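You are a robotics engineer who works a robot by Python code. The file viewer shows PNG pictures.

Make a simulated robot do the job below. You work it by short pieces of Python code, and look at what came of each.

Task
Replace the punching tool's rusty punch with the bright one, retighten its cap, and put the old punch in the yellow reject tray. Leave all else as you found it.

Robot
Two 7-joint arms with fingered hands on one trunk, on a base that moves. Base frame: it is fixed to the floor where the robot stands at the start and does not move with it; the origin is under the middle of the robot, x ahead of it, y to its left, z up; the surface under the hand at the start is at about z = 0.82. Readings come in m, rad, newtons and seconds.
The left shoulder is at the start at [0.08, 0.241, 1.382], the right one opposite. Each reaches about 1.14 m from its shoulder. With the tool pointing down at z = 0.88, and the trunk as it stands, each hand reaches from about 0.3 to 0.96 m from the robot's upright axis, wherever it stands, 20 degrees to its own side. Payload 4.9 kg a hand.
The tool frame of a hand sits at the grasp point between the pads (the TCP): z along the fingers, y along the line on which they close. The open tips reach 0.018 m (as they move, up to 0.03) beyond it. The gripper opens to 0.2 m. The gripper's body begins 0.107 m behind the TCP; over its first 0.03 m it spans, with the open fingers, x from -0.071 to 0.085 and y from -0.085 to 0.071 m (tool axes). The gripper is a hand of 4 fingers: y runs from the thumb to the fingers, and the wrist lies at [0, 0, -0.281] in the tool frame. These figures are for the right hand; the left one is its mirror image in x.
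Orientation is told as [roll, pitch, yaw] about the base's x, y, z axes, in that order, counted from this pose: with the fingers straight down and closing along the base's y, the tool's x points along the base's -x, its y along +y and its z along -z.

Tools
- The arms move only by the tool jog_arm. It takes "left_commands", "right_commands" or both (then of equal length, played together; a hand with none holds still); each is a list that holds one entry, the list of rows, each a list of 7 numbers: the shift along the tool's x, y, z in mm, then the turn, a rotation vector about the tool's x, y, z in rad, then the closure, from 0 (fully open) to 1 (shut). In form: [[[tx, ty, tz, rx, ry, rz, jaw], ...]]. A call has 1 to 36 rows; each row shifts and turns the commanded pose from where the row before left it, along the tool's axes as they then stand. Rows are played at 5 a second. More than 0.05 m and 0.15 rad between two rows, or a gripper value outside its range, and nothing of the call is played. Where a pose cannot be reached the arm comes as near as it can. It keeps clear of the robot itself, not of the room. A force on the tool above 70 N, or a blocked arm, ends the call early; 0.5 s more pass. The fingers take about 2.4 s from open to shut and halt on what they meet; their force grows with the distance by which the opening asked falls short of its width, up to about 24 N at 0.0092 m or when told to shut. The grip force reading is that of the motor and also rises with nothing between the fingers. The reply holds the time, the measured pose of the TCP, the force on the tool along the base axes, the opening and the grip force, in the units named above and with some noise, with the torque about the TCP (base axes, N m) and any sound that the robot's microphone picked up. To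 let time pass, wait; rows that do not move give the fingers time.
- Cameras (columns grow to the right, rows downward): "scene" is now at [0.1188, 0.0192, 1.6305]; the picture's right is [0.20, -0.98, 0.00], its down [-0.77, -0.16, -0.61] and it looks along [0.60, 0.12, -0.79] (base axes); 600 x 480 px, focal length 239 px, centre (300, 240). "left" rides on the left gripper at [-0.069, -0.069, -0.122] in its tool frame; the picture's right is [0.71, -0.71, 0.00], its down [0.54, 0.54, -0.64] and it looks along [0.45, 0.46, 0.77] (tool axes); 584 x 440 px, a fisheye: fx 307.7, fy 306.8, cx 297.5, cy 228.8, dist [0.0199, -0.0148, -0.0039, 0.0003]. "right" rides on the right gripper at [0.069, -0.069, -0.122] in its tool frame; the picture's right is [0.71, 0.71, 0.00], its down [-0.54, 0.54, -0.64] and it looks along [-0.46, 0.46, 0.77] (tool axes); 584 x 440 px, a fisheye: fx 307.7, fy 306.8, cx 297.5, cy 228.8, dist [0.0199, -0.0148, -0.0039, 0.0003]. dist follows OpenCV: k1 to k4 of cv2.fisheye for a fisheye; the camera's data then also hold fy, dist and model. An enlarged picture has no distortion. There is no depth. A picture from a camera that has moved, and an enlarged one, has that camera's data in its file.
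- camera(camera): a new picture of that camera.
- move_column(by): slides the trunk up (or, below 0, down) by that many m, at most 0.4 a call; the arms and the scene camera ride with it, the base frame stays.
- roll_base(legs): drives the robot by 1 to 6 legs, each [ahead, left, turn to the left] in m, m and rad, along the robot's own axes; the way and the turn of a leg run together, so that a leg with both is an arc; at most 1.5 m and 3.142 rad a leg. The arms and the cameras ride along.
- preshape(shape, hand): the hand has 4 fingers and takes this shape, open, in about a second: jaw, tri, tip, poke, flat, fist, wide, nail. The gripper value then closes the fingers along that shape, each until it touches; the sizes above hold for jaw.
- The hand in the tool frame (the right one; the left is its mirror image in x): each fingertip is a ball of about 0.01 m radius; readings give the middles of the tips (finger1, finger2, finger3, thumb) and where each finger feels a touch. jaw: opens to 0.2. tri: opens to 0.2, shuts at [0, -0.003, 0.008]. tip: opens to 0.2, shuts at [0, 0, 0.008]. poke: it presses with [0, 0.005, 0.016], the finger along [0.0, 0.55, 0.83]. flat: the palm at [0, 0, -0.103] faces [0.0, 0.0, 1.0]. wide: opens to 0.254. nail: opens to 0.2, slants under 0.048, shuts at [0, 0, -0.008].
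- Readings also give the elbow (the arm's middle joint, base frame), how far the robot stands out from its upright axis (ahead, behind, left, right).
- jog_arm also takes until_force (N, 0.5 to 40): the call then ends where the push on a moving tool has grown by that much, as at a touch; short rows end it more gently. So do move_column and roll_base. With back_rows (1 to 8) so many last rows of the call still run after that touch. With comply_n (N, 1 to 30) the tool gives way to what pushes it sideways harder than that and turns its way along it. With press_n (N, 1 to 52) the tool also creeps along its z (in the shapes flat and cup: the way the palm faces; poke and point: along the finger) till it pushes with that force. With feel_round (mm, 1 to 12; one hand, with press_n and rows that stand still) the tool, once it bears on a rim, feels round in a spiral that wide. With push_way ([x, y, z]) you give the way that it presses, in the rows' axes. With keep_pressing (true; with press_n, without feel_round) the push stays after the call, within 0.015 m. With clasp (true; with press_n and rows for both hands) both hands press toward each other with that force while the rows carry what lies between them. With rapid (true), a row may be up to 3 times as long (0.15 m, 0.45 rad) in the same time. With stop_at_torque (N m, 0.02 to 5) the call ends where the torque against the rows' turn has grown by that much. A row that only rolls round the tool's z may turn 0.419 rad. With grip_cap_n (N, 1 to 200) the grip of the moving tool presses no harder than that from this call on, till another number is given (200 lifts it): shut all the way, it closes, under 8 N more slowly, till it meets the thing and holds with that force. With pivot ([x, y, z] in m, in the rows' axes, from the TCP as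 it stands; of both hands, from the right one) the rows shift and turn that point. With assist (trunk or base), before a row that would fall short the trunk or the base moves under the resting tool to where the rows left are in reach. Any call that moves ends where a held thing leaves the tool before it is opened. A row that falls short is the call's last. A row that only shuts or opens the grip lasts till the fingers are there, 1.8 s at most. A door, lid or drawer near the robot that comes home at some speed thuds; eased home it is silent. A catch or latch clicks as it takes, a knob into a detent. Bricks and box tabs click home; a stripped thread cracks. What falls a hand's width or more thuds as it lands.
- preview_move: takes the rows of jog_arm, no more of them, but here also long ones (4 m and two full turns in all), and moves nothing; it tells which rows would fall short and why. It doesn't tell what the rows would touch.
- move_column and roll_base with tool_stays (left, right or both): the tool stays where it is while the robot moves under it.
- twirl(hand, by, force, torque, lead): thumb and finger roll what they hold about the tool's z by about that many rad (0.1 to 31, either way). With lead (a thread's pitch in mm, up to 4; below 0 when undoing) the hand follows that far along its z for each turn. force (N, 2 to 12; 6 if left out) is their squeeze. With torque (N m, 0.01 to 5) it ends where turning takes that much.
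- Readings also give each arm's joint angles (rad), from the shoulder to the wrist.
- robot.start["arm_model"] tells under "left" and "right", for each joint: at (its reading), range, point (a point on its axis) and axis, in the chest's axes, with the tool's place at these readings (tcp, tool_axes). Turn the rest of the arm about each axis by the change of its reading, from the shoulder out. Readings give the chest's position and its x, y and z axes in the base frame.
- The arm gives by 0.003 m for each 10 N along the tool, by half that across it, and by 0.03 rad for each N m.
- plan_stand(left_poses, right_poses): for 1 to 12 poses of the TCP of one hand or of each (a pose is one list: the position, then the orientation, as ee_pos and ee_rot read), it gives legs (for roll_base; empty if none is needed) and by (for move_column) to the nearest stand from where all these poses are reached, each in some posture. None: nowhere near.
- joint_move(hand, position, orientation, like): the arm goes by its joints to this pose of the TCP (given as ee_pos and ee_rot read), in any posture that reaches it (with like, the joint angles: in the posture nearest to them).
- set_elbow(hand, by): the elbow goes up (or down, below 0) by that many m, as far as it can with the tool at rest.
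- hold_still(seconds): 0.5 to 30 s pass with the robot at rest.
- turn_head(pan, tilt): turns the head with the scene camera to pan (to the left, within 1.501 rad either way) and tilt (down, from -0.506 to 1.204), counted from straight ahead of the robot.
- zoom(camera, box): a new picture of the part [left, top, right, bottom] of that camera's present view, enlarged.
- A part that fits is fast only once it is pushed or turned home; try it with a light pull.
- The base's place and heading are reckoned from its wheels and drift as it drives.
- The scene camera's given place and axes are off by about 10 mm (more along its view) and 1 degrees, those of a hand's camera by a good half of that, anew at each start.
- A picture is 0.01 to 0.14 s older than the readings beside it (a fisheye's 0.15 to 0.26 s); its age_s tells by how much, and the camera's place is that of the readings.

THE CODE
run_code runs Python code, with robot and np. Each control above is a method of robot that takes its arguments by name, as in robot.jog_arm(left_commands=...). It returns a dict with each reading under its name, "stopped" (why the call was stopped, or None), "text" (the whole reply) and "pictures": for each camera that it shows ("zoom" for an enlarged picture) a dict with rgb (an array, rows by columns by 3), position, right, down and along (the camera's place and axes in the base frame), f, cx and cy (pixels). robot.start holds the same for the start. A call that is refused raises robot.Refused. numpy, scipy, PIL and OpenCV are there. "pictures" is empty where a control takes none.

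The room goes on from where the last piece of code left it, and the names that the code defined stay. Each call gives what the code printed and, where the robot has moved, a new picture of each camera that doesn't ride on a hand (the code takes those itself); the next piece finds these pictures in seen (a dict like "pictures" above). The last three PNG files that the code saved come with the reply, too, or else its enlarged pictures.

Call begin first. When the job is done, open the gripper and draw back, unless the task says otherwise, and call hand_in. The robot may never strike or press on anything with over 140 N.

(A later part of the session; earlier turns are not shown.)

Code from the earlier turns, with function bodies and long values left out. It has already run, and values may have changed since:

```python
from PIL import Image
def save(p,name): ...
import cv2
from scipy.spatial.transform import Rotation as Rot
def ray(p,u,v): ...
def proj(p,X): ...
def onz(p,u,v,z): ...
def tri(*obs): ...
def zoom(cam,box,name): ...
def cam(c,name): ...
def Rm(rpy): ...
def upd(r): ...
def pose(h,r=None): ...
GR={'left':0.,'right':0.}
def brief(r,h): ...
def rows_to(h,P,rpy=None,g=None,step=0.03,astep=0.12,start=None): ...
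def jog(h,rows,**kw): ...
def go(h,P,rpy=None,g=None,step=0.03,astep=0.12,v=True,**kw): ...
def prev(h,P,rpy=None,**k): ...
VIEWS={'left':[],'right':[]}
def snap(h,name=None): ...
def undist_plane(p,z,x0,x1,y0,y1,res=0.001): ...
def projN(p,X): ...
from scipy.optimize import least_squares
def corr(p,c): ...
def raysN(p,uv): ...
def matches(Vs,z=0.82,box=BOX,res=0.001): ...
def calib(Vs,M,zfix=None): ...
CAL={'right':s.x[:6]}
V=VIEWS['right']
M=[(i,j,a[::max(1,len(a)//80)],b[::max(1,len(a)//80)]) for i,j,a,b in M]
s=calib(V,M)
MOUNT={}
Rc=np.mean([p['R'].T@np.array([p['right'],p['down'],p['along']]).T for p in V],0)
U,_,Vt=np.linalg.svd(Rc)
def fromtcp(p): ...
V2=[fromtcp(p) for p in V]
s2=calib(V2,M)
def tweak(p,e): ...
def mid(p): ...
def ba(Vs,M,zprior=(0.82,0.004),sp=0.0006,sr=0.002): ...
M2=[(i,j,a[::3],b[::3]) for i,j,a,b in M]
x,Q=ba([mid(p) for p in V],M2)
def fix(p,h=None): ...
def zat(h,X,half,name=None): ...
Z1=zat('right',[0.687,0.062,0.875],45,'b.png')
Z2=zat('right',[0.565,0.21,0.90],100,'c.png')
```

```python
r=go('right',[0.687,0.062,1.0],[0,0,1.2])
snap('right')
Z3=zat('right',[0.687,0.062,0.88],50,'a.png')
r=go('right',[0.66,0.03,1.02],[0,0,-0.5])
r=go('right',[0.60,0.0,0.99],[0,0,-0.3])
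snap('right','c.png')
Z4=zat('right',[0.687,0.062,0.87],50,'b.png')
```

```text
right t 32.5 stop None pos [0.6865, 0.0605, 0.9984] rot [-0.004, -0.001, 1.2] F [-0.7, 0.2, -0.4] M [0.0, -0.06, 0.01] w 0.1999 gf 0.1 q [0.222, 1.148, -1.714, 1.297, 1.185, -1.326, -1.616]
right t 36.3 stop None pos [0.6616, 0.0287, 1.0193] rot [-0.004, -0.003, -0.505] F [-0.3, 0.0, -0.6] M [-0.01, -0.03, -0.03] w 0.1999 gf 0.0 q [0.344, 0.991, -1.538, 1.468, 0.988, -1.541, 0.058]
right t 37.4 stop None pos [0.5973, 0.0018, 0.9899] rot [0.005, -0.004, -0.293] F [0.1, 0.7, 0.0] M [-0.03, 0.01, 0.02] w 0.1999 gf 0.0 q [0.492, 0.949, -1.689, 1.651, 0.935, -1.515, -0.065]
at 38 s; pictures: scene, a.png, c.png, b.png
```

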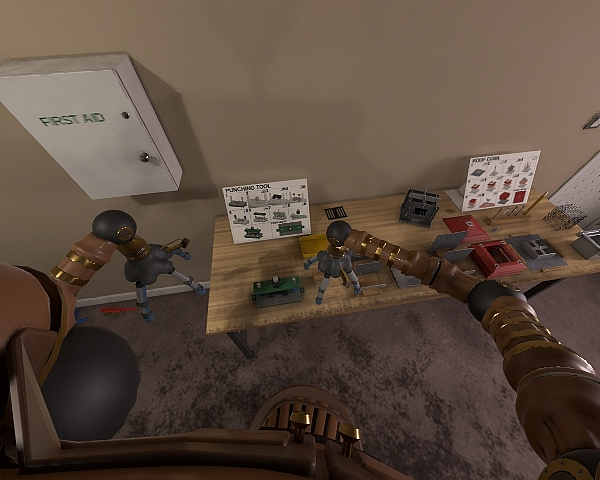

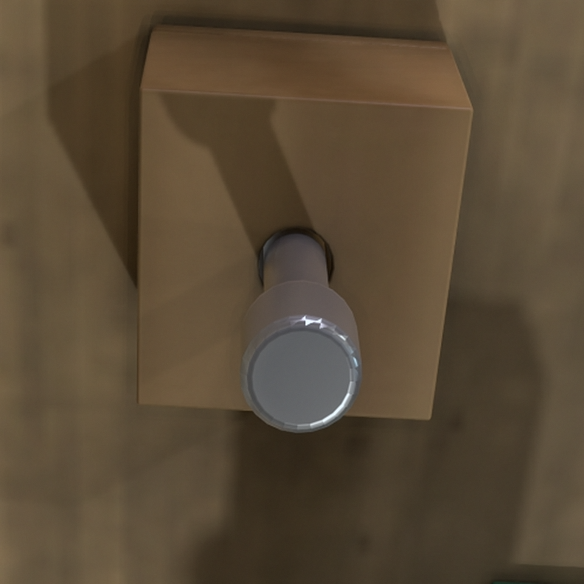

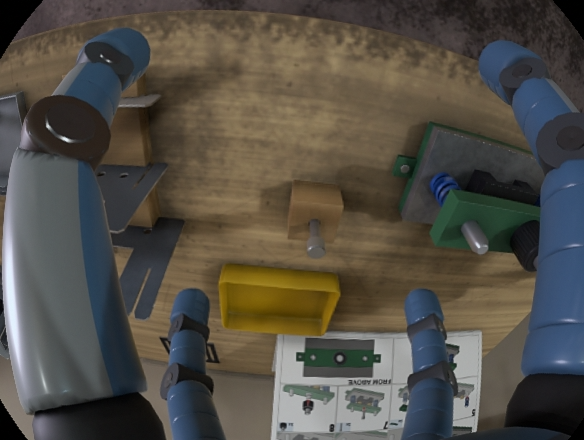

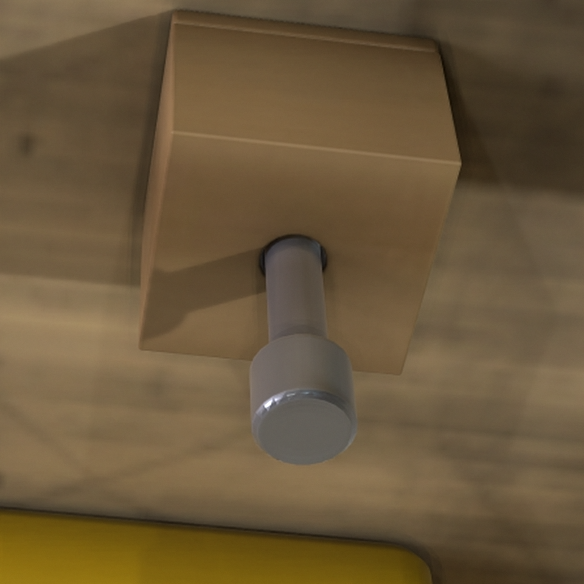

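```python
PT,e=tri((Z1,295,389),(Z3,301,377),(Z4,304,431)); print('punch top',PT,e)
PH,e=tri((Z1,290,283),(Z3,295,266),(Z4,293,262)); print('block hole',PH,e)
def size(p,X,px): return px*((np.array(X)-p['position'])@p['along'])/p['f']
print('head d',size(Z4,PT,106),size(Z3,PT,120),'shaft',size(Z4,PH,56),'hole',size(Z4,PH,69))
def circ(C,r,n=48,ax=None):
    a=np.linspace(0,2*np.pi,n); P=np.stack([r*np.cos(a),r*np.sin(a),0*a],-1)
    if ax is not None: P=P@ax.T
    return np.array(C)+P
def overlay(p,curves,name,col=(255,0,0)):
    im=np.ascontiguousarray(p['rgb'].copy())
    for c in curves:
        uv=projN(p,np.array(c).reshape(-1,3))
        cv2.polylines(im,[(uv*16).astype(np.int32)],False,col,1,cv2.LINE_AA,4)
    if name: Image.fromarray(im).save(name)
    return im
overlay(Z4,[circ(PT-[0,0,d],0.008) for d in (0.001,0.016)]+[circ(PH,0.005)],'a.png')
print('tray',[onz(fix(VIEWS['right'][-1]),*uv,0.85) for uv in [(220,282),(339,290),(327,335),(222,328)]])
r=go('right',[0.58,-0.15,1.12],[0,0,0])
for P,rpy in [([0.50,0.30,1.10],[0,0,0]),([0.62,0.25,1.10],[0,0,0])]:
    prev('left',P,rpy)
r=go('left',[0.58,0.22,1.10],[0,0,0])
snap('left','b.png')
```

```text
punch top [0.6868 0.0617 0.9034] [0.0007, 0.0007, 0.0005]
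block hole [0.6865 0.0617 0.8611] [0.0005, 0.0006, 0.0005]
head d 0.0169085375868588 0.016575683680210822 shaft 0.009960191307518365 hole 0.012272378575335125
tray [array([0.8369, 0.0097, 0.85  ]), array([0.7759, 0.1539, 0.85  ]), array([0.884 , 0.2049, 0.85  ]), array([0.9486, 0.0489, 0.85  ])]
right t 39.7 stop None pos [0.583, -0.15, 1.1204] rot [0.005, -0.002, 0.001] F [0.7, 0.1, -0.7] M [0.04, -0.01, 0.01] w 0.1999 gf 0.0 q [0.845, 1.15, -1.696, 1.997, 1.134, -1.628, -0.407]
every row is in reach
left fingertips at the last pose, as now bent (base frame): [[0.612, 0.302, 1.092], [0.502, 0.412, 1.092], [0.392, 0.301, 1.092], [0.503, 0.192, 1.092]]
left hand would fall short: row 10, 11, 12, 13 (row 10: joint 1 at its end (1 is at the shoulder); short by 0.024 m and 0.0 rad; another posture of the arm reaches the last pose; with assist the robot looks for a place from which the rows are in reach)
left fingertips at the last pose, as now bent (base frame): [[0.733, 0.252, 1.091], [0.622, 0.361, 1.091], [0.513, 0.251, 1.091], [0.623, 0.141, 1.091]]
left t 42.9 stop None pos [0.5299, 0.2991, 1.1117] rot [0.002, -0.002, -0.002] F [0.3, 0.1, 0.2] M [0.01, 0.0, -0.02] w 0.2 gf 0.0 q [-1.852, -0.757, 1.573, 2.143, 0.84, -1.974, 2.265]
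at 43 s; pictures: scene, a.png, b.png
```

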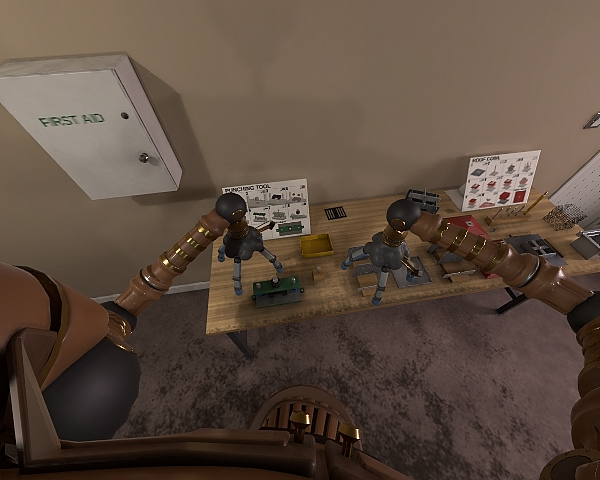

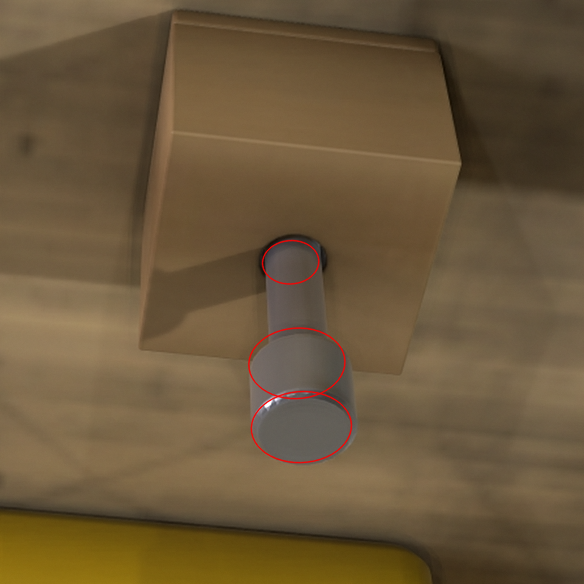

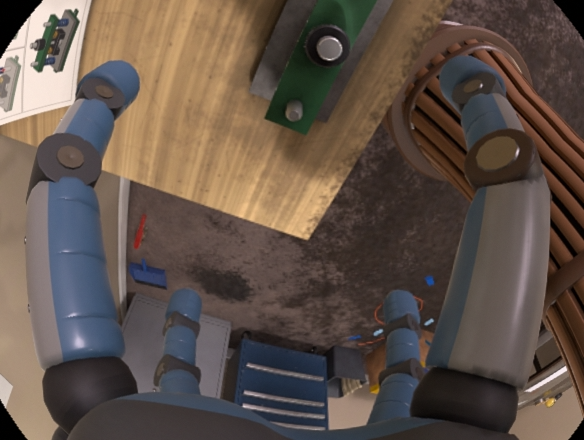

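```python
r=go('left',[0.40,0.42,1.18],[0,0,0])
try:
    r=upd(robot.joint_move(hand='left',position=[0.45,0.38,1.18],orientation=[0,0,-1.0],like=[1.0,1.1,-1.6,2.0,1.1,-1.6,1.5])); print(r['text'])
except robot.Refused as e: print('refused',e)
```

```text
left t 45.3 stop None pos [0.3992, 0.4208, 1.1803] rot [-0.006, -0.001, 0.002] F [0.3, 0.6, -0.1] M [0.02, 0.03, 0.0] w 0.2 gf 0.0 q [-1.384, -0.969, 1.482, 2.423, 1.093, -1.953, 2.171]
clock: 58.8
left_ee_pos: [0.4501, 0.3801, 1.1801]
left_ee_rot: [0.001, -0.001, -1.0]
left_contact_force: [0.1, -0.4, -0.3]
left_moment: [-0.01, 0.02, -0.02]
left_grip_width: 0.2
left_grip_force: 0.0
left_shape: jaw
left_fingertips: [[-0.11, 0.0006, 0.0077], [0.0004, 0.11, 0.0075], [0.1097, 0.0004, 0.0083], [-0.0002, -0.1097, 0.0076]]
left_joint angles: [1.459, 1.517, -1.862, 2.356, 1.321, -1.401, 1.497]
left_elbow: [0.1699, 0.6794, 1.5412]
right_ee_pos: [0.5832, -0.1498, 1.1202]
right_ee_rot: [0.003, -0.001, -0.001]
right_contact_force: [-0.1, 0.3, 0.2]
right_moment: [0.0, 0.04, -0.03]
right_grip_width: 0.1999
right_grip_force: 0.0
right_shape: jaw
right_fingertips: [[0.1096, -0.0001, 0.008], [0.0003, 0.109, 0.0085], [-0.1085, 0.0001, 0.0081], [-0.0001, -0.1098, 0.008]]
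right_joint angles: [0.843, 1.154, -1.691, 2.002, 1.141, -1.635, -0.401]
right_elbow: [0.3811, -0.5186, 1.3903]
trunk travel left (down, up): [-0.6, 0.24]
robot x, y, heading: [-0.0012, 0.0022, 0.001]
stands out: [0.703, 0.3, 0.759, 0.598]
chest position: [0.0063, 0.0009, 1.5753]
chest axes: [[1.0, 0.0, -0.0037], [0.0, 1.0, -0.0009], [0.0037, 0.0009, 1.0]]
head pan, tilt: [0.197, 0.906]
at 59 s; pictures: scene
```

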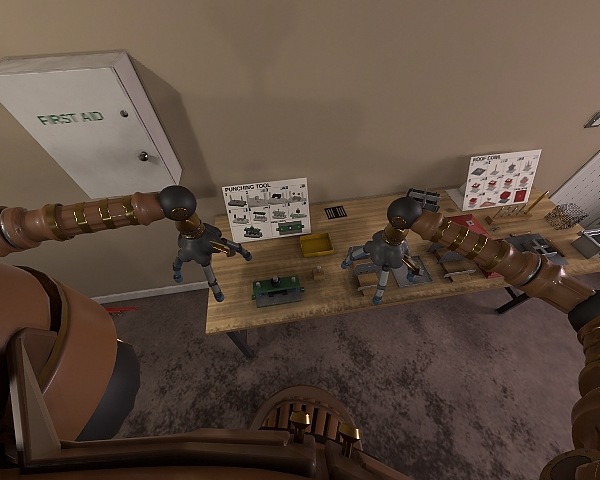

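```python
P0=robot.start['pictures']['scene']; P1=seen['scene']
print('cabinet corner',tri((P0,157,150),(P1,178,191)),tri((P0,56,158),(P1,93,199)))
VIEWS['left']=[]
for i,(P,rpy) in enumerate([([0.56,0.23,1.12],[0,0,-1.0]),([0.60,0.20,1.10],[0,0.3,-1.6]),([0.58,0.22,1.10],[-0.3,0,-2.3]),([0.56,0.22,1.08],[0,0,-3.0]),([0.58,0.24,1.10],[0,-0.3,2.6]),([0.58,0.2,1.10],[0.2,0,2.0])]):
    t=robot.preview_move(left_commands=[rows_to('left',P,rpy)])['text']
    if 'every row' not in t: print(t); break
    r=go('left',P,rpy); print(r['left_elbow'])
    snap('left',f'v{i}.png')
```

```text
cabinet corner (array([0.8041, 0.6956, 1.1374]), [0.0, 0.0]) (array([0.6888, 1.0239, 1.1354]), [0.0, 0.0])
left t 60.7 stop None pos [0.5596, 0.2296, 1.1191] rot [0.001, -0.001, -1.0] F [0.0, -0.2, 0.6] M [-0.03, 0.02, -0.01] w 0.2 gf 0.1 q [0.995, 1.367, -1.854, 2.089, 1.248, -1.431, 1.717]
[0.3475, 0.5826, 1.4697]
left t 63.0 stop None pos [0.5979, 0.1984, 1.1025] rot [-0.004, 0.301, -1.596] F [-0.8, 0.1, 0.3] M [0.0, 0.02, 0.03] w 0.2 gf 0.1 q [0.661, 1.442, -1.953, 1.908, 1.227, -1.548, 1.3]
[0.451, 0.4828, 1.5105]
left t 65.4 stop None pos [0.5809, 0.2205, 1.1] rot [-0.292, 0.002, -2.305] F [-0.1, 0.3, 0.3] M [0.01, 0.02, 0.0] w 0.2 gf 0.0 q [0.717, 1.463, -1.948, 1.812, 1.478, -1.501, 0.396]
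[0.4383, 0.5017, 1.516]
left t 67.7 stop None pos [0.5601, 0.2199, 1.08] rot [-0.008, -0.002, -3.002] F [0.2, 0.1, -0.1] M [0.0, 0.02, -0.05] w 0.2 gf 0.1 q [0.895, 1.47, -2.023, 2.037, 1.258, -1.229, -0.213]
[0.3866, 0.5634, 1.5193]
left t 70.6 stop None pos [0.5809, 0.2423, 1.1004] rot [0.003, -0.291, 2.595] F [0.2, -0.3, -0.3] M [-0.03, -0.04, 0.04] w 0.2 gf 0.1 q [0.738, 1.525, -2.016, 1.789, 1.569, -1.398, -1.068]
[0.4329, 0.5157, 1.5466]
left t 72.8 stop None pos [0.5805, 0.2, 1.0994] rot [0.197, 0.0, 2.0] F [-0.3, -0.2, 0.2] M [-0.02, 0.01, 0.05] w 0.2 gf 0.0 q [0.834, 1.491, -1.958, 1.868, 1.576, -1.243, -1.695]
[0.4069, 0.5447, 1.5256]
at 73 s; pictures: scene, v3.png, v4.png, v5.png
```

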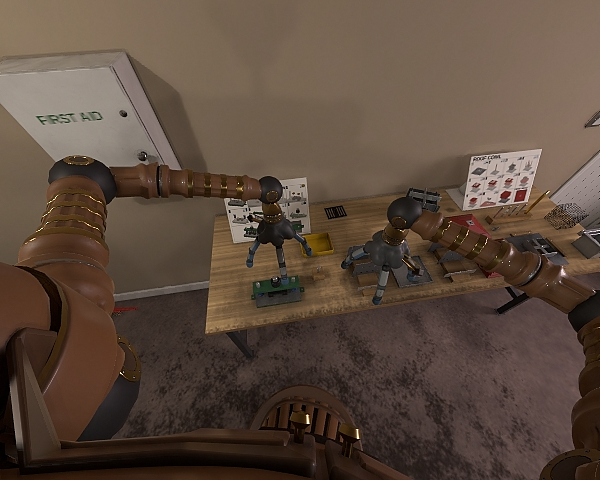

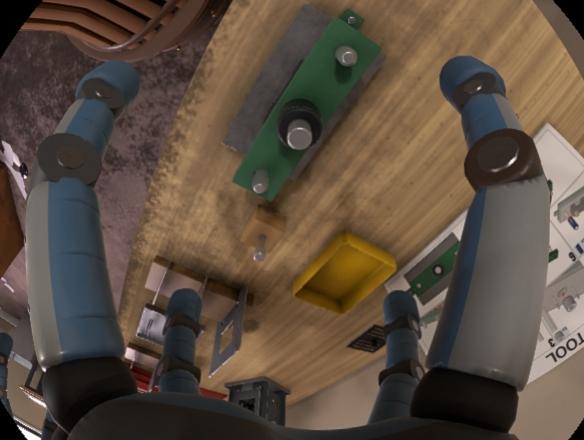

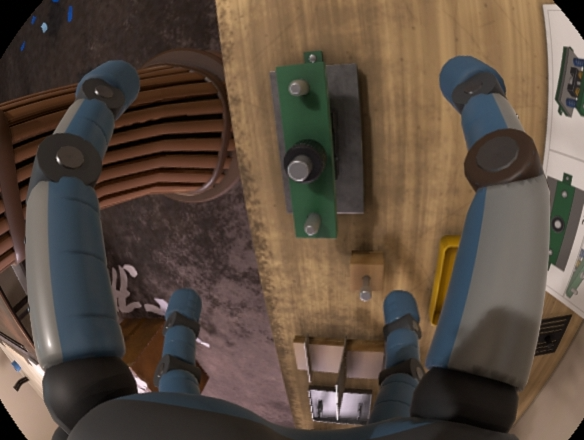

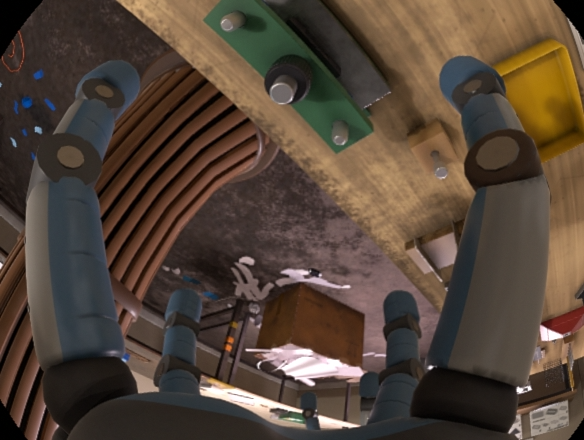

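```python
VL=VIEWS['left']
Rc=np.mean([p['R'].T@np.array([p['right'],p['down'],p['along']]).T for p in VL],0); U,_,Vt=np.linalg.svd(Rc); MOUNT['left']=(np.array([-0.069,-0.069,-0.122]),U@Vt)
for p in VL: print(p['position']-(p['tcp']+p['R']@MOUNT['left'][0]))
QR=Q
allv=[mid(p) for p in VL]+[QR[i] for i in (1,2,4,6,8)]
ML=matches(allv); ML=[(i,j,a[::max(1,len(a)//25)],b[::max(1,len(a)//25)]) for i,j,a,b in ML if i<len(VL)]
print([(i,j,len(a)) for i,j,a,b in ML])
def ba2(Vs,n,M,z=0.8176,sp=0.0006,sr=0.002):
    def mk(x): return [corr(tweak(p,x[6+6*i:12+6*i]),x[:6]) for i,p in enumerate(Vs[:n])]+Vs[n:]
    def f(x):
        Q=mk(x); out=[]
        for i,j,a,b in M:
            da=raysN(Q[i],a); X=Q[i]['position']+da*((z-Q[i]['position'][2])/da[:,2:])
            e=(projN(Q[j],X)-b).ravel()/0.5
            out.append(np.sign(e)*np.sqrt(2*(np.sqrt(1+e*e)-1)))
        out.append(x[:3]/0.005); out.append(x[3:6]/0.01)
        out.append((x[6:].reshape(-1,6)/np.array([sp]*3+[sr]*3)).ravel())
        return np.concatenate(out)
    s=least_squares(f,np.zeros(6+6*n),x_scale=0.001,max_nfev=25)
    sd=np.sqrt(np.diag(np.linalg.inv(s.jac.T@s.jac)))
    print(s.x[:6],'sd',sd[:6],'med',np.median(abs(s.fun))*0.5); print(s.x[6:].reshape(-1,6))
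    return s.x,mk(s.x)
x,QL=ba2(allv,len(VL),ML); CAL['left']=x[:6]
C0=np.array([0.558,0.2305,0.9595])
ZC=[]
for i,y in enumerate([2.0,3.3,4.9]):
    r=go('left',[0.558,0.2305,1.04],[0,0,y]); upd(robot.hold_still(seconds=0.5))
    ZC.append(zat('left',C0-[0,0,0.025],65,f'v{i}.png'))
```

```text
[-0.0008 -0.0007 -0.0001]
[ 0.0013 -0.0008 -0.0002]
[-0.0002 -0.      0.0015]
[-0.0001  0.0012  0.0013]
[-0.0004  0.     -0.0018]
[-0.002  -0.0016  0.0007]
[(0, 1, 26), (0, 2, 27), (0, 3, 28), (0, 4, 27), (0, 5, 33), (0, 6, 27), (0, 7, 29), (0, 8, 31), (0, 9, 27), (0, 10, 28), (1, 2, 27), (1, 3, 26), (1, 4, 29), (1, 5, 44), (1, 6, 25), (1, 7, 26), (1, 8, 31), (1, 9, 27), (1, 10, 28), (2, 3, 26), (2, 4, 27), (2, 5, 29), (2, 6, 27), (2, 7, 27), (2, 8, 27), (2, 9, 25), (2, 10, 27), (3, 4, 26), (3, 5, 27), (3, 6, 28), (3, 7, 29), (3, 8, 25), (3, 9, 31), (3, 10, 27), (4, 5, 26), (4, 6, 27), (4, 7, 26), (4, 8, 28), (4, 9, 33), (4, 10, 28), (5, 6, 27), (5, 7, 27), (5, 8, 26), (5, 9, 36), (5, 10, 26)]
[ 0.0061 -0.0037 -0.0045  0.0028 -0.0073 -0.0048] sd [0.0004 0.0003 0.0003 0.0009 0.0009 0.0009] med 0.13772155139226627
[[-0.0004  0.0008  0.0011  0.0032  0.001   0.0023]
 [-0.0004  0.0013  0.0003  0.0017  0.0003 -0.0015]
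 [-0.0002  0.0007 -0.0001  0.002   0.0006  0.0002]
 [-0.0006 -0.0001 -0.0004  0.0012  0.0005 -0.0007]
 [-0.0011 -0.0001  0.0001  0.0009  0.0029  0.0002]
 [-0.0006  0.0009 -0.0001  0.0019  0.0026 -0.0013]]
left t 74.3 stop None pos [0.5573, 0.2305, 1.0408] rot [0.0, -0.001, 1.996] F [-0.3, -0.2, -0.8] M [0.01, -0.03, -0.01] w 0.2 gf 0.0 q [0.892, 1.459, -2.11, 1.998, 1.216, -1.141, -1.501]
left t 77.4 stop None pos [0.5585, 0.2288, 1.0377] rot [0.004, -0.003, -2.976] F [-0.2, 0.3, -0.2] M [0.01, 0.02, 0.01] w 0.2 gf 0.0 q [0.979, 1.276, -1.983, 1.984, 1.122, -1.332, -0.283]
left t 81.0 stop None pos [0.5571, 0.2305, 1.0414] rot [-0.001, -0.004, -1.38] F [0.6, -0.6, -0.5] M [0.05, -0.01, 0.03] w 0.2 gf 0.0 q [1.093, 0.986, -1.801, 1.993, 0.946, -1.618, 1.145]
at 82 s; pictures: scene, v0.png, v1.png, v2.png
```

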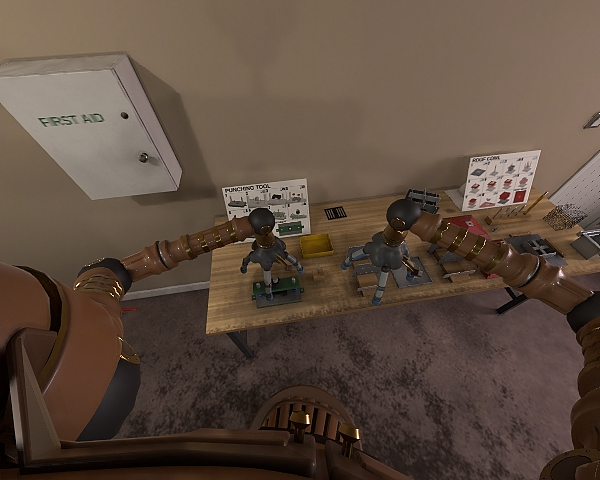

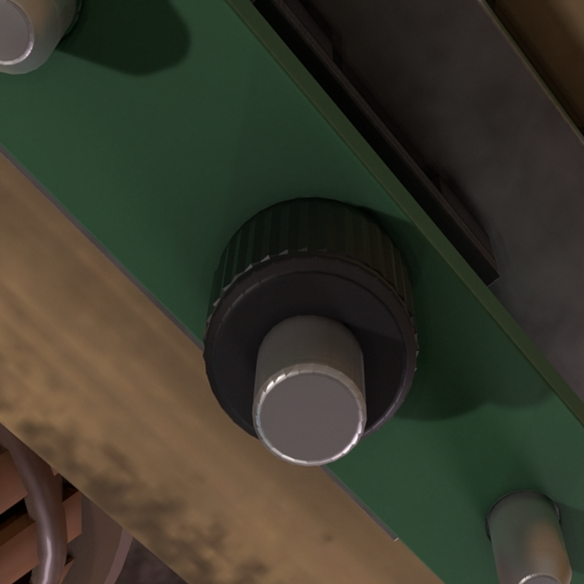

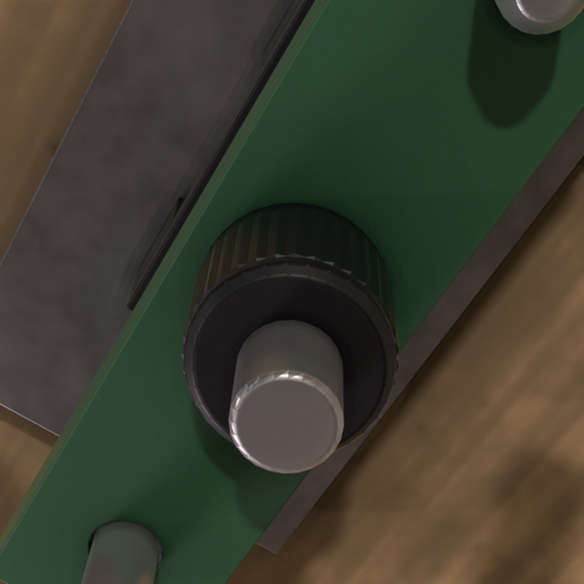

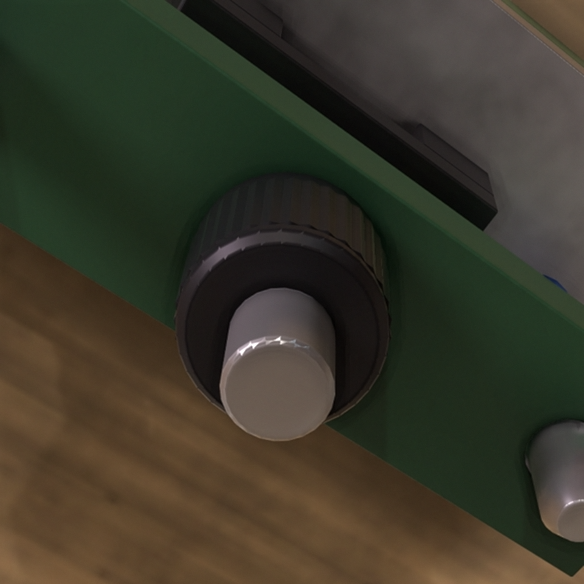

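```python
CT,e=tri((ZC[0],310,418),(ZC[1],287,425),(ZC[2],278,392)); print('shank top',CT,e,size(ZC[0],CT,114))
CB,e=tri((ZC[0],310,351),(ZC[1],290,359),(ZC[2],283,329)); print('body top',CB,e,size(ZC[0],CB,213))
ims=[]
for z in ZC:
    ims.append(overlay(z,[circ(CT-[0,0,0.001],0.010),circ([*CT[:2],CB[2]],0.010),circ([*CT[:2],CB[2]-0.001],0.0205),circ([*CT[:2],CB[2]-0.030],0.0205)],None))
Image.fromarray((255*(np.hstack(ims)/255.)**0.6).astype(np.uint8)).save('a.png')
```

```text
shank top [0.5597 0.2273 0.9702] [0.0007, 0.001, 0.001] 0.020024169313130967
body top [0.5597 0.2274 0.9446] [0.0005, 0.0008, 0.0009] 0.04080396578309104
at 82 s; pictures: a.png
```

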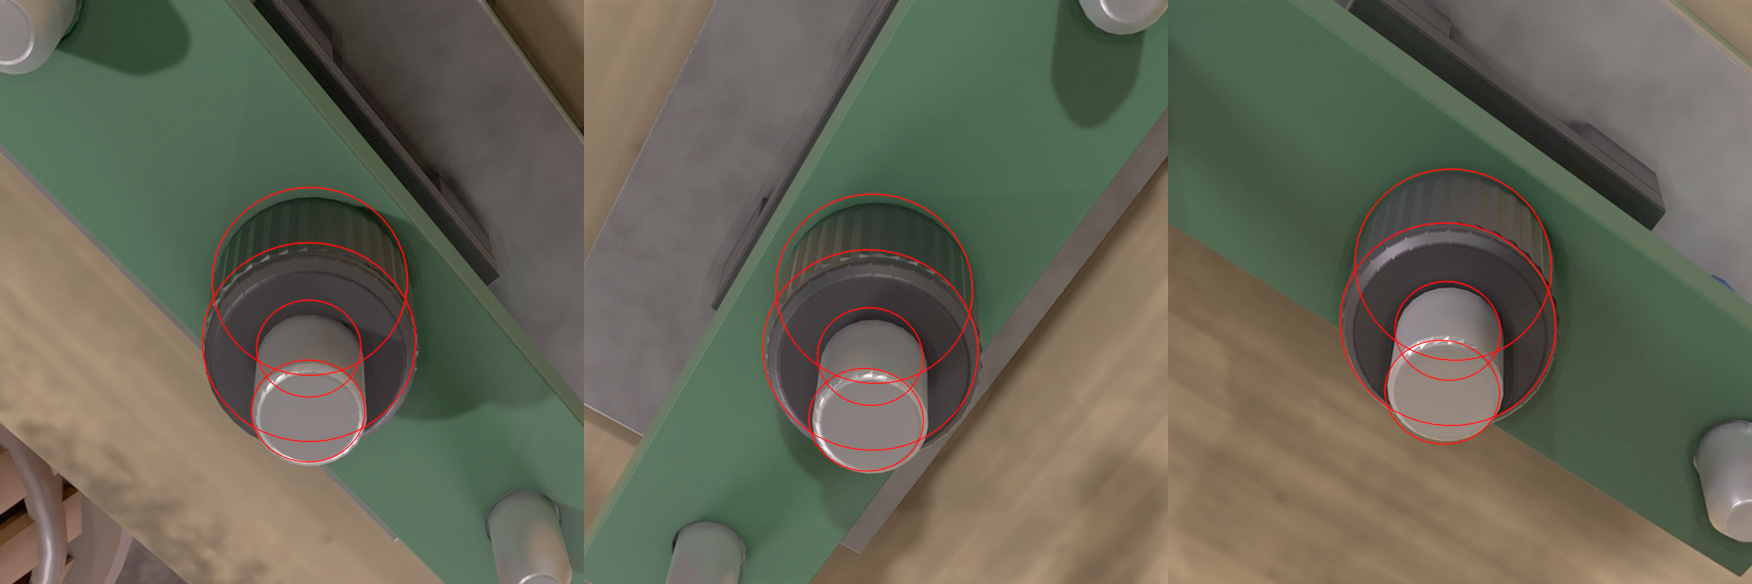

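```python
def crop(p,X,half,k):
    u,v=proj(p,X); u=int(min(max(u,half),p['rgb'].shape[1]-half)); v=int(min(max(v,half),p['rgb'].shape[0]-half))
    q=dict(p); q['rgb']=cv2.resize(p['rgb'][v-half:v+half,u-half:u+half],None,fx=k,fy=k,interpolation=cv2.INTER_CUBIC)
    q['f']=p['f']*k; q['fy']=p.get('fy',p['f'])*k; q['cx']=(p['cx']-(u-half)+0.5)*k-0.5; q['cy']=(p['cy']-(v-half)+0.5)*k-0.5
    return q
model=[circ(CT-[0,0,0.001],0.010),circ([*CT[:2],0.947],0.0205),circ([*CT[:2],0.917],0.0205)]
ims=[overlay(crop(p,CT-[0,0,0.025],40,5),model,None) for p in [QR[0],QR[2],QR[3],QR[4],QR[6],QR[7],QR[8],QL[1]]]
Image.fromarray((255*(np.vstack([np.hstack(ims[:4]),np.hstack(ims[4:])])/255.)**0.6).astype(np.uint8)).save('a.png')
```

```text
at 82 s; pictures: a.png
```

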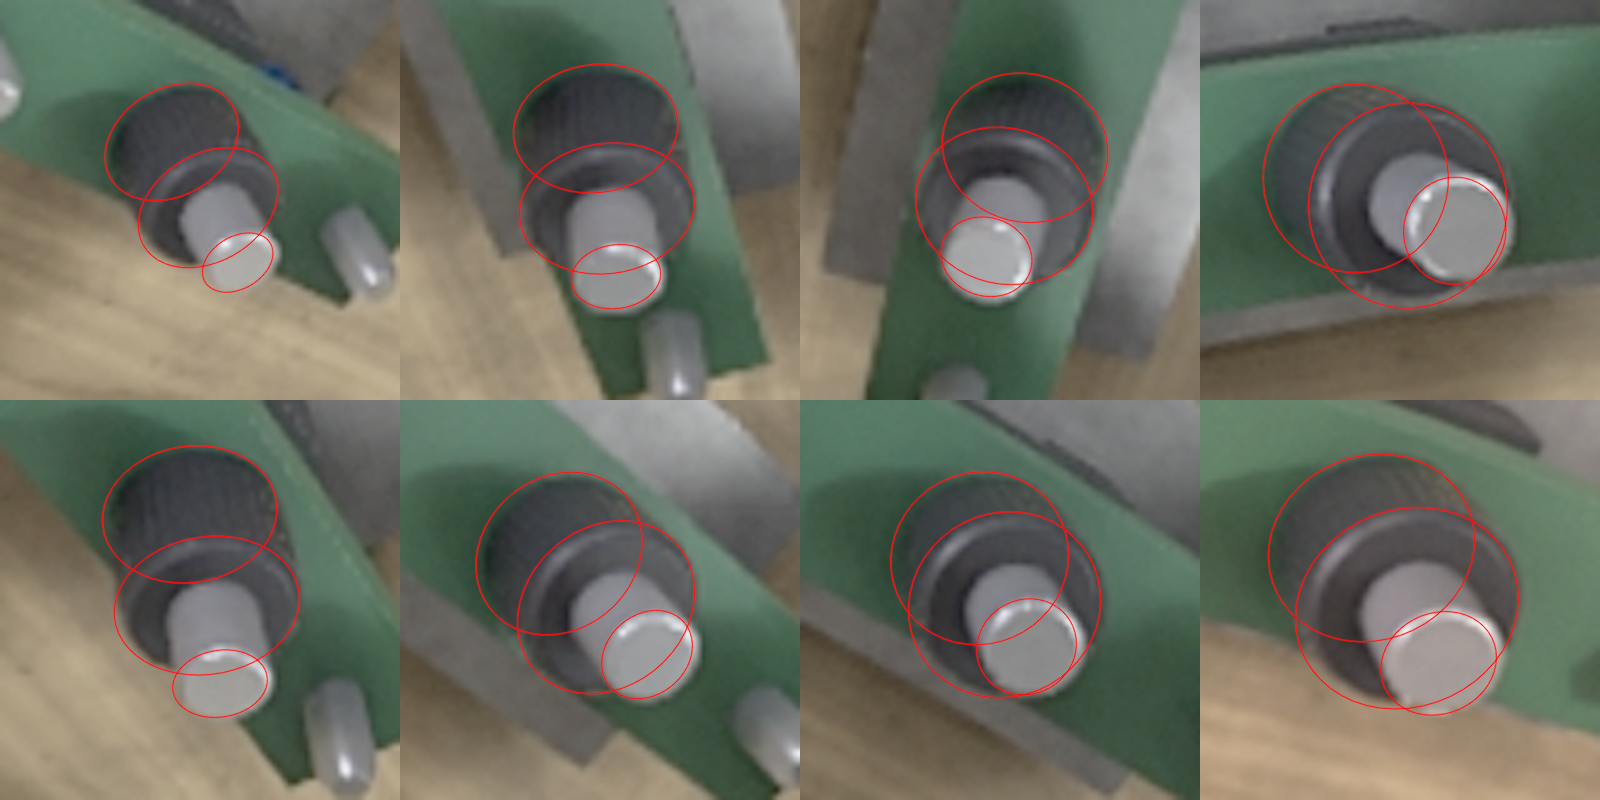

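```python
AX=np.array([0.5595,0.2277])
def spin(h,ccw,step=0.3,dz=0.0,g=None,**kw):
    n=int(np.ceil(abs(ccw)/step)); g=GR[h] if g is None else g
    r=jog(h,[[0,0,-dz*1000/n,0,0,-ccw/n,g]]*n,**kw); brief(r,h); return r
def still(h,n=1,g=None,**kw):
    r=jog(h,[[0,0,0,0,0,0,GR[h] if g is None else g]]*n,**kw); brief(r,h); return r
spin('left',-3.9,step=0.35)
go('left',[*AX,1.02],[0,0,1.0],g=0.66)
for i in range(3): r=still('left',3)
print(r['left_fingertips'],r['left_elbow'])
snap('left','a.png')
zoom('scene',[235,215,325,305],'b.png');
```

```text
left t 84.5 stop None pos [0.5578, 0.2301, 1.0414] rot [-0.001, -0.002, 0.997] F [0.3, -0.6, -0.2] M [0.0, 0.02, -0.01] w 0.2 gf 0.0 q [0.812, 1.58, -2.204, 2.0, 1.276, -0.997, -2.442]
left t 85.3 stop None pos [0.5595, 0.2284, 1.0192] rot [0.002, -0.003, 1.001] F [0.1, 0.2, 0.3] M [0.0, -0.02, 0.01] w 0.1669 gf 0.1 q [0.799, 1.541, -2.225, 1.963, 1.248, -0.986, -2.44]
left t 86.4 stop None pos [0.5597, 0.2283, 1.0191] rot [0.0, -0.003, 1.001] F [-0.1, -0.6, 0.3] M [-0.03, -0.01, 0.01] w 0.0856 gf 0.1 q [0.799, 1.541, -2.225, 1.963, 1.248, -0.986, -2.44]
left t 87.5 stop None pos [0.5597, 0.2284, 1.0191] rot [0.0, -0.003, 1.001] F [0.0, 0.5, -0.5] M [0.01, 0.01, 0.0] w 0.0681 gf 0.0 q [0.799, 1.541, -2.225, 1.963, 1.248, -0.986, -2.44]
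left t 88.2 stop None pos [0.5597, 0.2283, 1.0192] rot [0.0, -0.003, 1.001] F [-0.1, -0.5, 1.0] M [0.01, -0.03, 0.0] w 0.0683 gf 0.0 q [0.799, 1.541, -2.225, 1.963, 1.248, -0.986, -2.44]
[[-0.0437, 0.0004, 0.0075], [0.0002, 0.0428, 0.0083], [0.0428, -0.0001, 0.0083], [-0.0004, -0.0442, 0.0075]] [0.4146, 0.5385, 1.5411]
at 89 s; pictures: scene, a.png, b.png
```

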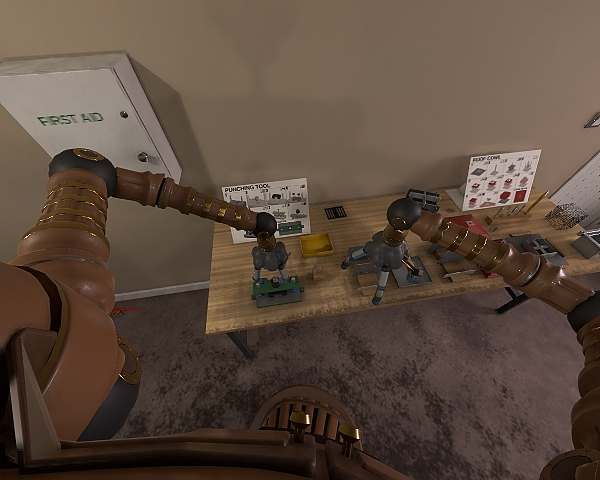

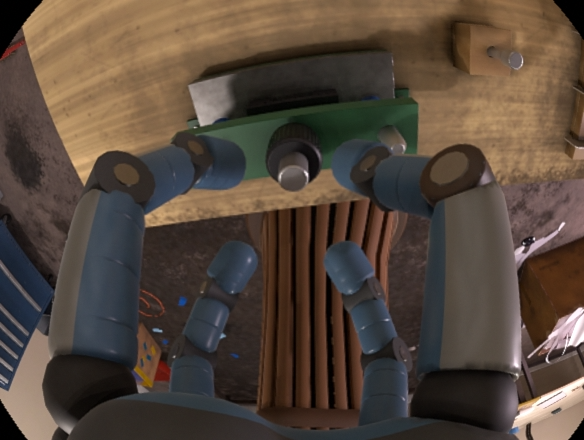

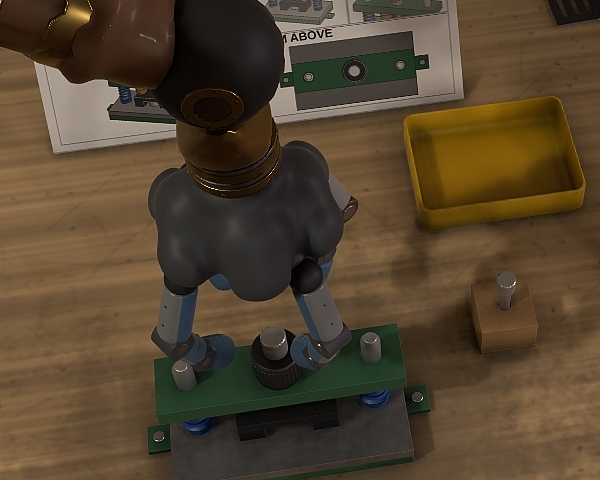

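```python
r=go('right',[0.56,-0.08,1.06],[0,0,0.8])
r=go('right',[0.52,-0.02,1.0],[0.5,0,0.0])
snap('right','a.png')
ZS=zat('right',[*AX,0.98],80,'b.png')
print(ZS['position'])
```

```text
right t 90.6 stop None pos [0.5597, -0.0796, 1.0601] rot [0.0, 0.005, 0.803] F [-0.5, 0.2, 0.6] M [-0.01, 0.03, 0.0] w 0.1999 gf 0.0 q [0.684, 1.173, -1.84, 1.939, 1.1, -1.485, -1.042]
right t 92.6 stop None pos [0.52, -0.018, 0.9998] rot [0.505, -0.003, -0.007] F [-0.2, 0.4, 0.3] M [0.01, 0.01, -0.06] w 0.1999 gf 0.0 q [1.047, 0.794, -1.887, 1.943, 1.021, -1.189, -0.607]
[ 0.4621 -0.1333  1.0643]
at 93 s; pictures: scene, a.png, b.png
```

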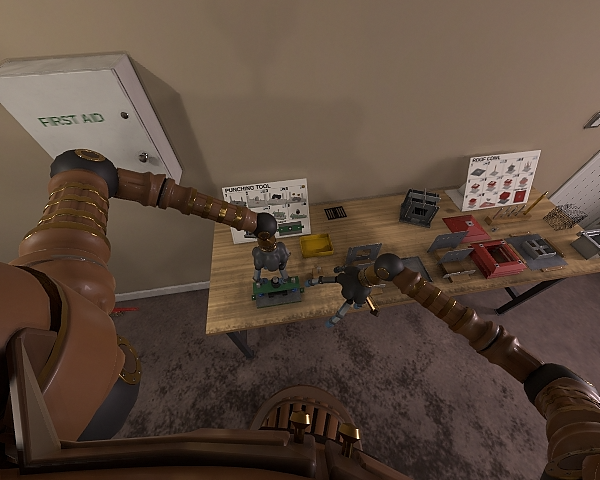

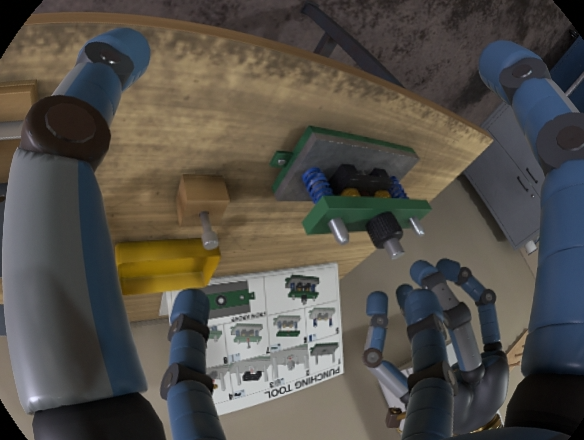

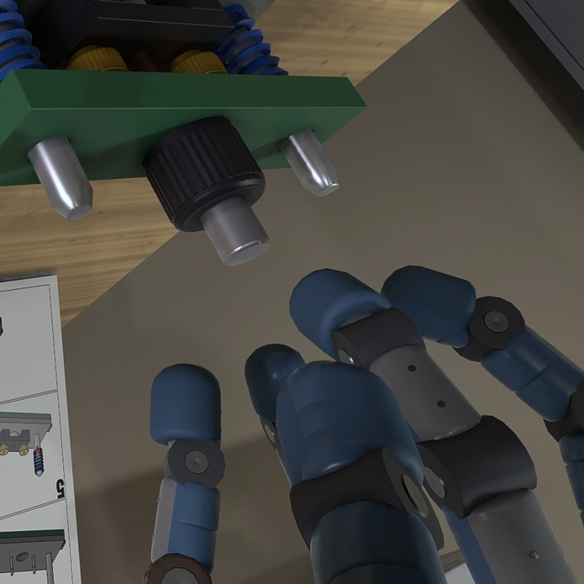

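```python
pl,Rl=pose('left')
def onplane(p,u,v,P0,n):
    o,d=ray(p,u,v); return o+d*((P0-o)@n)/(d@n)
for name,uv,off in [('tip',(412,293),0),('dist joint',(496,322),0.011),('joint outer',(520,305),0.011),('pad outer',(474,292),0),('link outer',(584,385),0),('tip low',(405,265),0)]:
    X=onplane(ZS,*uv,pl+Rl[:,0]*off,Rl[:,0]); print(name,Rl.T@(X-pl))
PR,e=tri((ZS,79,213),(Z2,192,349),(ZC[2],577,520)); print('post R',PR,e,np.linalg.norm(PR[:2]-AX))
PLf,e=tri((ZS,329,190),(ZC[0],6,35)); print('post L',PLf,e,np.linalg.norm(PLf[:2]-AX))
print('plate corner',tri((ZS,29,107),(Z2,164,255)))
```

```text
tip [0.     0.0502 0.0101]
dist joint [ 0.011   0.0654 -0.0117]
joint outer [ 0.011   0.0764 -0.0095]
pad outer [0.     0.0706 0.0021]
link outer [ 0.      0.0848 -0.041 ]
tip low [0.     0.0539 0.0207]
post R [0.5733 0.2467 0.9147] [0.0456, 0.0465, 0.0714] 0.023484916058212825
post L [0.5317 0.297  0.9469] [0.0016, 0.0016] 0.07462115037842054
plate corner (array([0.5718, 0.1264, 0.9167]), [0.0003, 0.0003])
at 93 s; pictures: none, as the robot has not moved
```

```python
r=go('left',[*AX,0.975],[0,0,1.0],g=0.70)
r=go('left',[*AX,0.942],[0,0,1.0],step=0.008,until_force=6)
r=still('left',3)
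ZA=zat('left',[*AX,0.945],100,'a.png')
ZS=zat('right',[*AX,0.94],70,'b.png')
pl,Rl=pose('left')
overlay(ZA,[circ(pl+Rl[:,2]*(pl[2]-0.969),0.010),circ(pl+Rl[:,2]*(pl[2]-0.947),0.02)],'a.png');
```

```text
left t 94.0 stop None pos [0.5586, 0.2298, 0.9768] rot [0.002, -0.003, 0.999] F [-0.1, -0.6, 0.3] M [-0.01, 0.02, -0.01] w 0.0604 gf 0.0 q [0.777, 1.473, -2.276, 1.885, 1.196, -0.948, -2.443]
left t 95.8 stop None pos [0.5596, 0.2261, 0.9411] rot [-0.003, 0.002, 0.997] F [-0.2, -1.1, 0.0] M [0.0, 0.03, -0.01] w 0.0608 gf 0.1 q [0.759, 1.412, -2.3, 1.815, 1.164, -0.92, -2.459]
left t 96.5 stop None pos [0.5596, 0.2261, 0.9413] rot [-0.005, 0.004, 0.997] F [0.4, -1.0, -0.1] M [0.02, -0.03, -0.03] w 0.0608 gf 0.1 q [0.761, 1.412, -2.3, 1.815, 1.164, -0.918, -2.459]
at 97 s; pictures: scene, b.png, a.png
```

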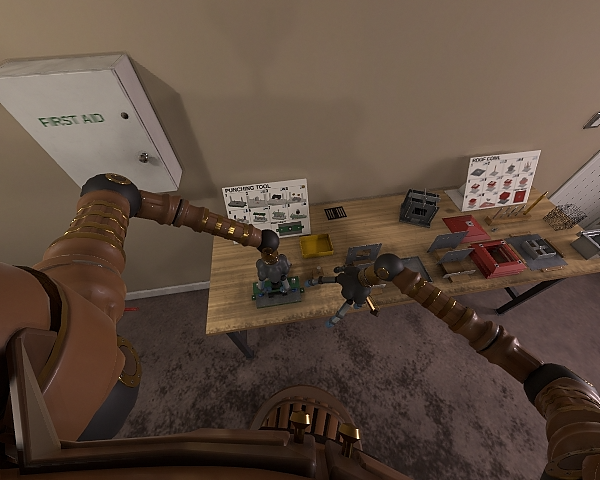

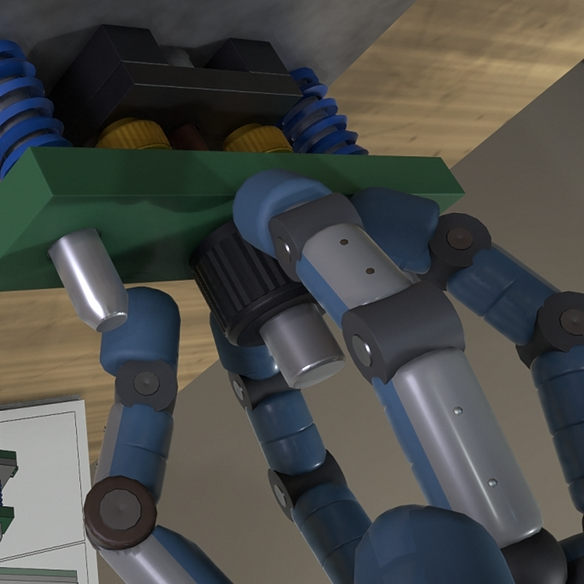

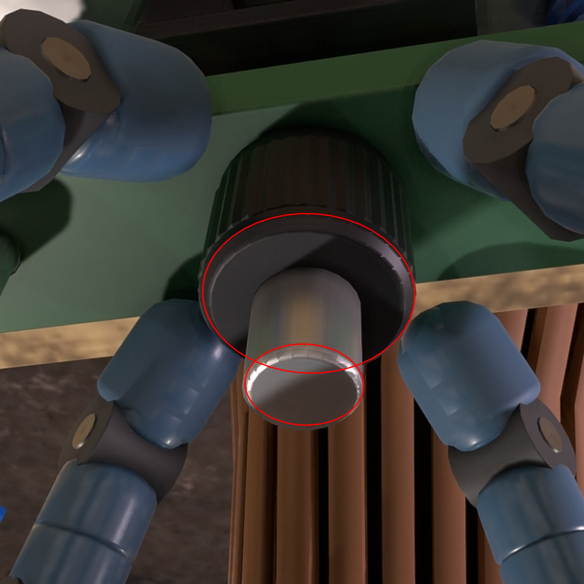

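```python
r=still('left',1,g=0.78)
r=still('left',4,g=0.92)
r=still('left',5)
print(r['text'])
ZA=zat('left',[*AX,0.945],100,'a.png')
```

```text
left t 98.0 stop None pos [0.559, 0.2257, 0.9413] rot [-0.007, 0.006, 0.999] F [-1.0, 0.6, -0.1] M [-0.02, -0.01, -0.03] w 0.0437 gf 0.0 q [0.761, 1.412, -2.3, 1.817, 1.164, -0.918, -2.459]
left t 100.1 stop None pos [0.5593, 0.2255, 0.9408] rot [-0.002, 0.005, 1.004] F [0.8, 0.1, -1.3] M [0.01, -0.02, 0.06] w 0.036 gf 23.9 q [0.759, 1.412, -2.299, 1.817, 1.164, -0.922, -2.454]
left t 101.2 stop None pos [0.5606, 0.2251, 0.939] rot [-0.002, 0.007, 1.004] F [1.5, 0.4, -2.7] M [0.03, -0.02, 0.11] w 0.036 gf 24.1 q [0.761, 1.41, -2.299, 1.817, 1.164, -0.922, -2.454]
clock: 101.2
left_ee_pos: [0.5606, 0.2251, 0.939]
left_ee_rot: [-0.002, 0.007, 1.004]
left_contact_force: [1.5, 0.4, -2.7]
left_mean force: [1.65, 0.5, -1.81]
left_moment: [0.03, -0.02, 0.11]
left_grip_width: 0.036
left_grip_force: 24.1
left_shape: jaw
left_fingertips: [[-0.0267, 0.0002, 0.0068], [0.001, 0.0263, 0.0087], [0.0249, -0.001, 0.007], [-0.0007, -0.026, 0.0069]]
left_touch: [[-0.0196, -0.0004, 0.007], [-0.0004, 0.0206, 0.0085], [0.0192, 0.0004, 0.0066], [0.001, -0.0193, 0.0071]]
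left_joint angles: [0.761, 1.41, -2.299, 1.817, 1.164, -0.922, -2.454]
left_elbow: [0.4167, 0.5171, 1.4815]
right_ee_pos: [0.5204, -0.0182, 1.0012]
right_ee_rot: [0.501, 0.0, -0.007]
right_contact_force: [-0.4, -0.4, -0.1]
right_mean force: [-0.04, -0.15, 0.12]
right_moment: [-0.03, 0.03, 0.01]
right_grip_width: 0.1999
right_grip_force: 0.0
right_shape: jaw
right_fingertips: [[0.1096, -0.0001, 0.008], [0.0003, 0.109, 0.0085], [-0.1085, 0.0001, 0.0081], [-0.0001, -0.1098, 0.008]]
right_joint angles: [1.045, 0.794, -1.887, 1.943, 1.021, -1.192, -0.606]
right_elbow: [0.2697, -0.4906, 1.2606]
left joints allow a turn about the tool's z of: [0.698, -6.283]
trunk travel left (down, up): [-0.6, 0.24]
robot x, y, heading: [-0.0012, 0.0022, 0.001]
stands out: [0.685, 0.3, 0.612, 0.576]
chest position: [0.0082, 0.0019, 1.5822]
chest axes: [[1.0, 0.0, -0.0048], [0.0, 1.0, -0.0006], [0.0048, 0.0006, 1.0]]
head pan, tilt: [0.197, 0.906]
at 101 s; pictures: scene, a.png
```

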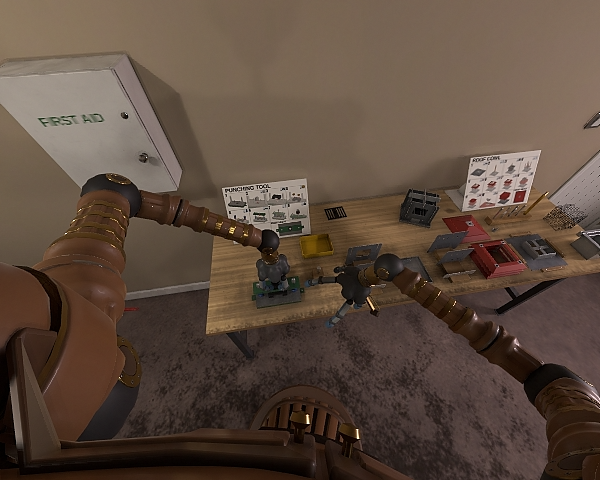

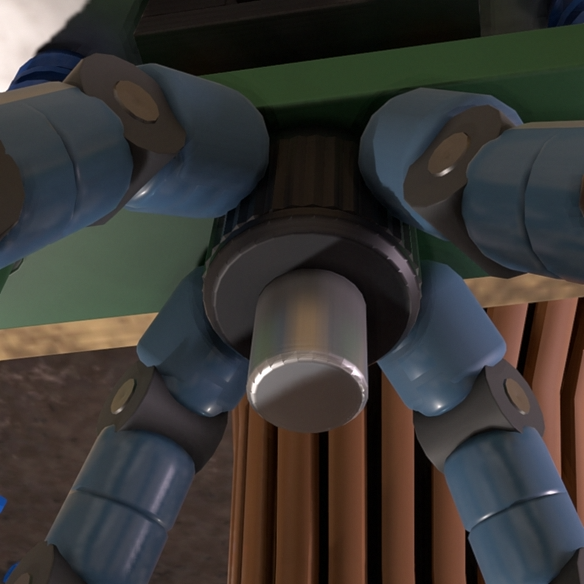

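```python
TURN=0.0; RISE=0.0
def mf(r,h): return np.array(r.get(h+'_mean force',r[h+'_contact_force']))
def turn(ccw,dz=0.0,step=0.1,hold=3,**kw):
    global TURN,RISE
    n=int(max(1,np.ceil(abs(ccw)/step),np.ceil(abs(dz)/0.002))); g=GR['left']
    r=jog('left',[[0,0,-dz*1000/n,0,0,-ccw/n,g]]*n+[[0,0,0,0,0,0,g]]*hold,**kw)
    TURN+=ccw; RISE+=dz
    print(f'turn {TURN:.2f} rise {RISE*1000:.1f}',r['stopped'],'pos',r['left_ee_pos'],'rot',r['left_ee_rot'],'F',mf(r,'left'),'M',r['left_moment'],'w',r['left_grip_width'],'q7',r['left_joint angles'][6],[l for l in r['text'].split('\n') if 'sound' in l or 'hear' in l])
    return r
for i in range(4):
    r=turn(0.1,step=0.05)
    if r['stopped']: break
ZA2=zat('left',[*AX,0.945],100,'a.png')
```

```text
turn 0.10 rise 0.0 None pos [0.5605, 0.2253, 0.9389] rot [-0.001, 0.009, 1.101] F [ 0.61  0.11 -1.35] M [0.01, -0.02, -0.1] w 0.0363 q7 -2.372 []
turn 0.20 rise 0.0 None pos [0.5594, 0.2261, 0.9413] rot [-0.005, 0.009, 1.191] F [ 1.35 -0.12 -2.58] M [-0.01, -0.08, -0.38] w 0.0358 q7 -2.288 []
turn 0.30 rise 0.0 None pos [0.5607, 0.2272, 0.9413] rot [-0.005, 0.005, 1.296] F [ 2.58  0.83 -1.93] M [-0.06, -0.07, -0.25] w 0.0355 q7 -2.185 []
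turn 0.40 rise 0.0 None pos [0.559, 0.2264, 0.9409] rot [-0.005, 0.007, 1.394] F [ 2.05  1.26 -2.79] M [-0.03, -0.06, -0.14] w 0.0358 q7 -2.091 []
at 107 s; pictures: scene, a.png
```

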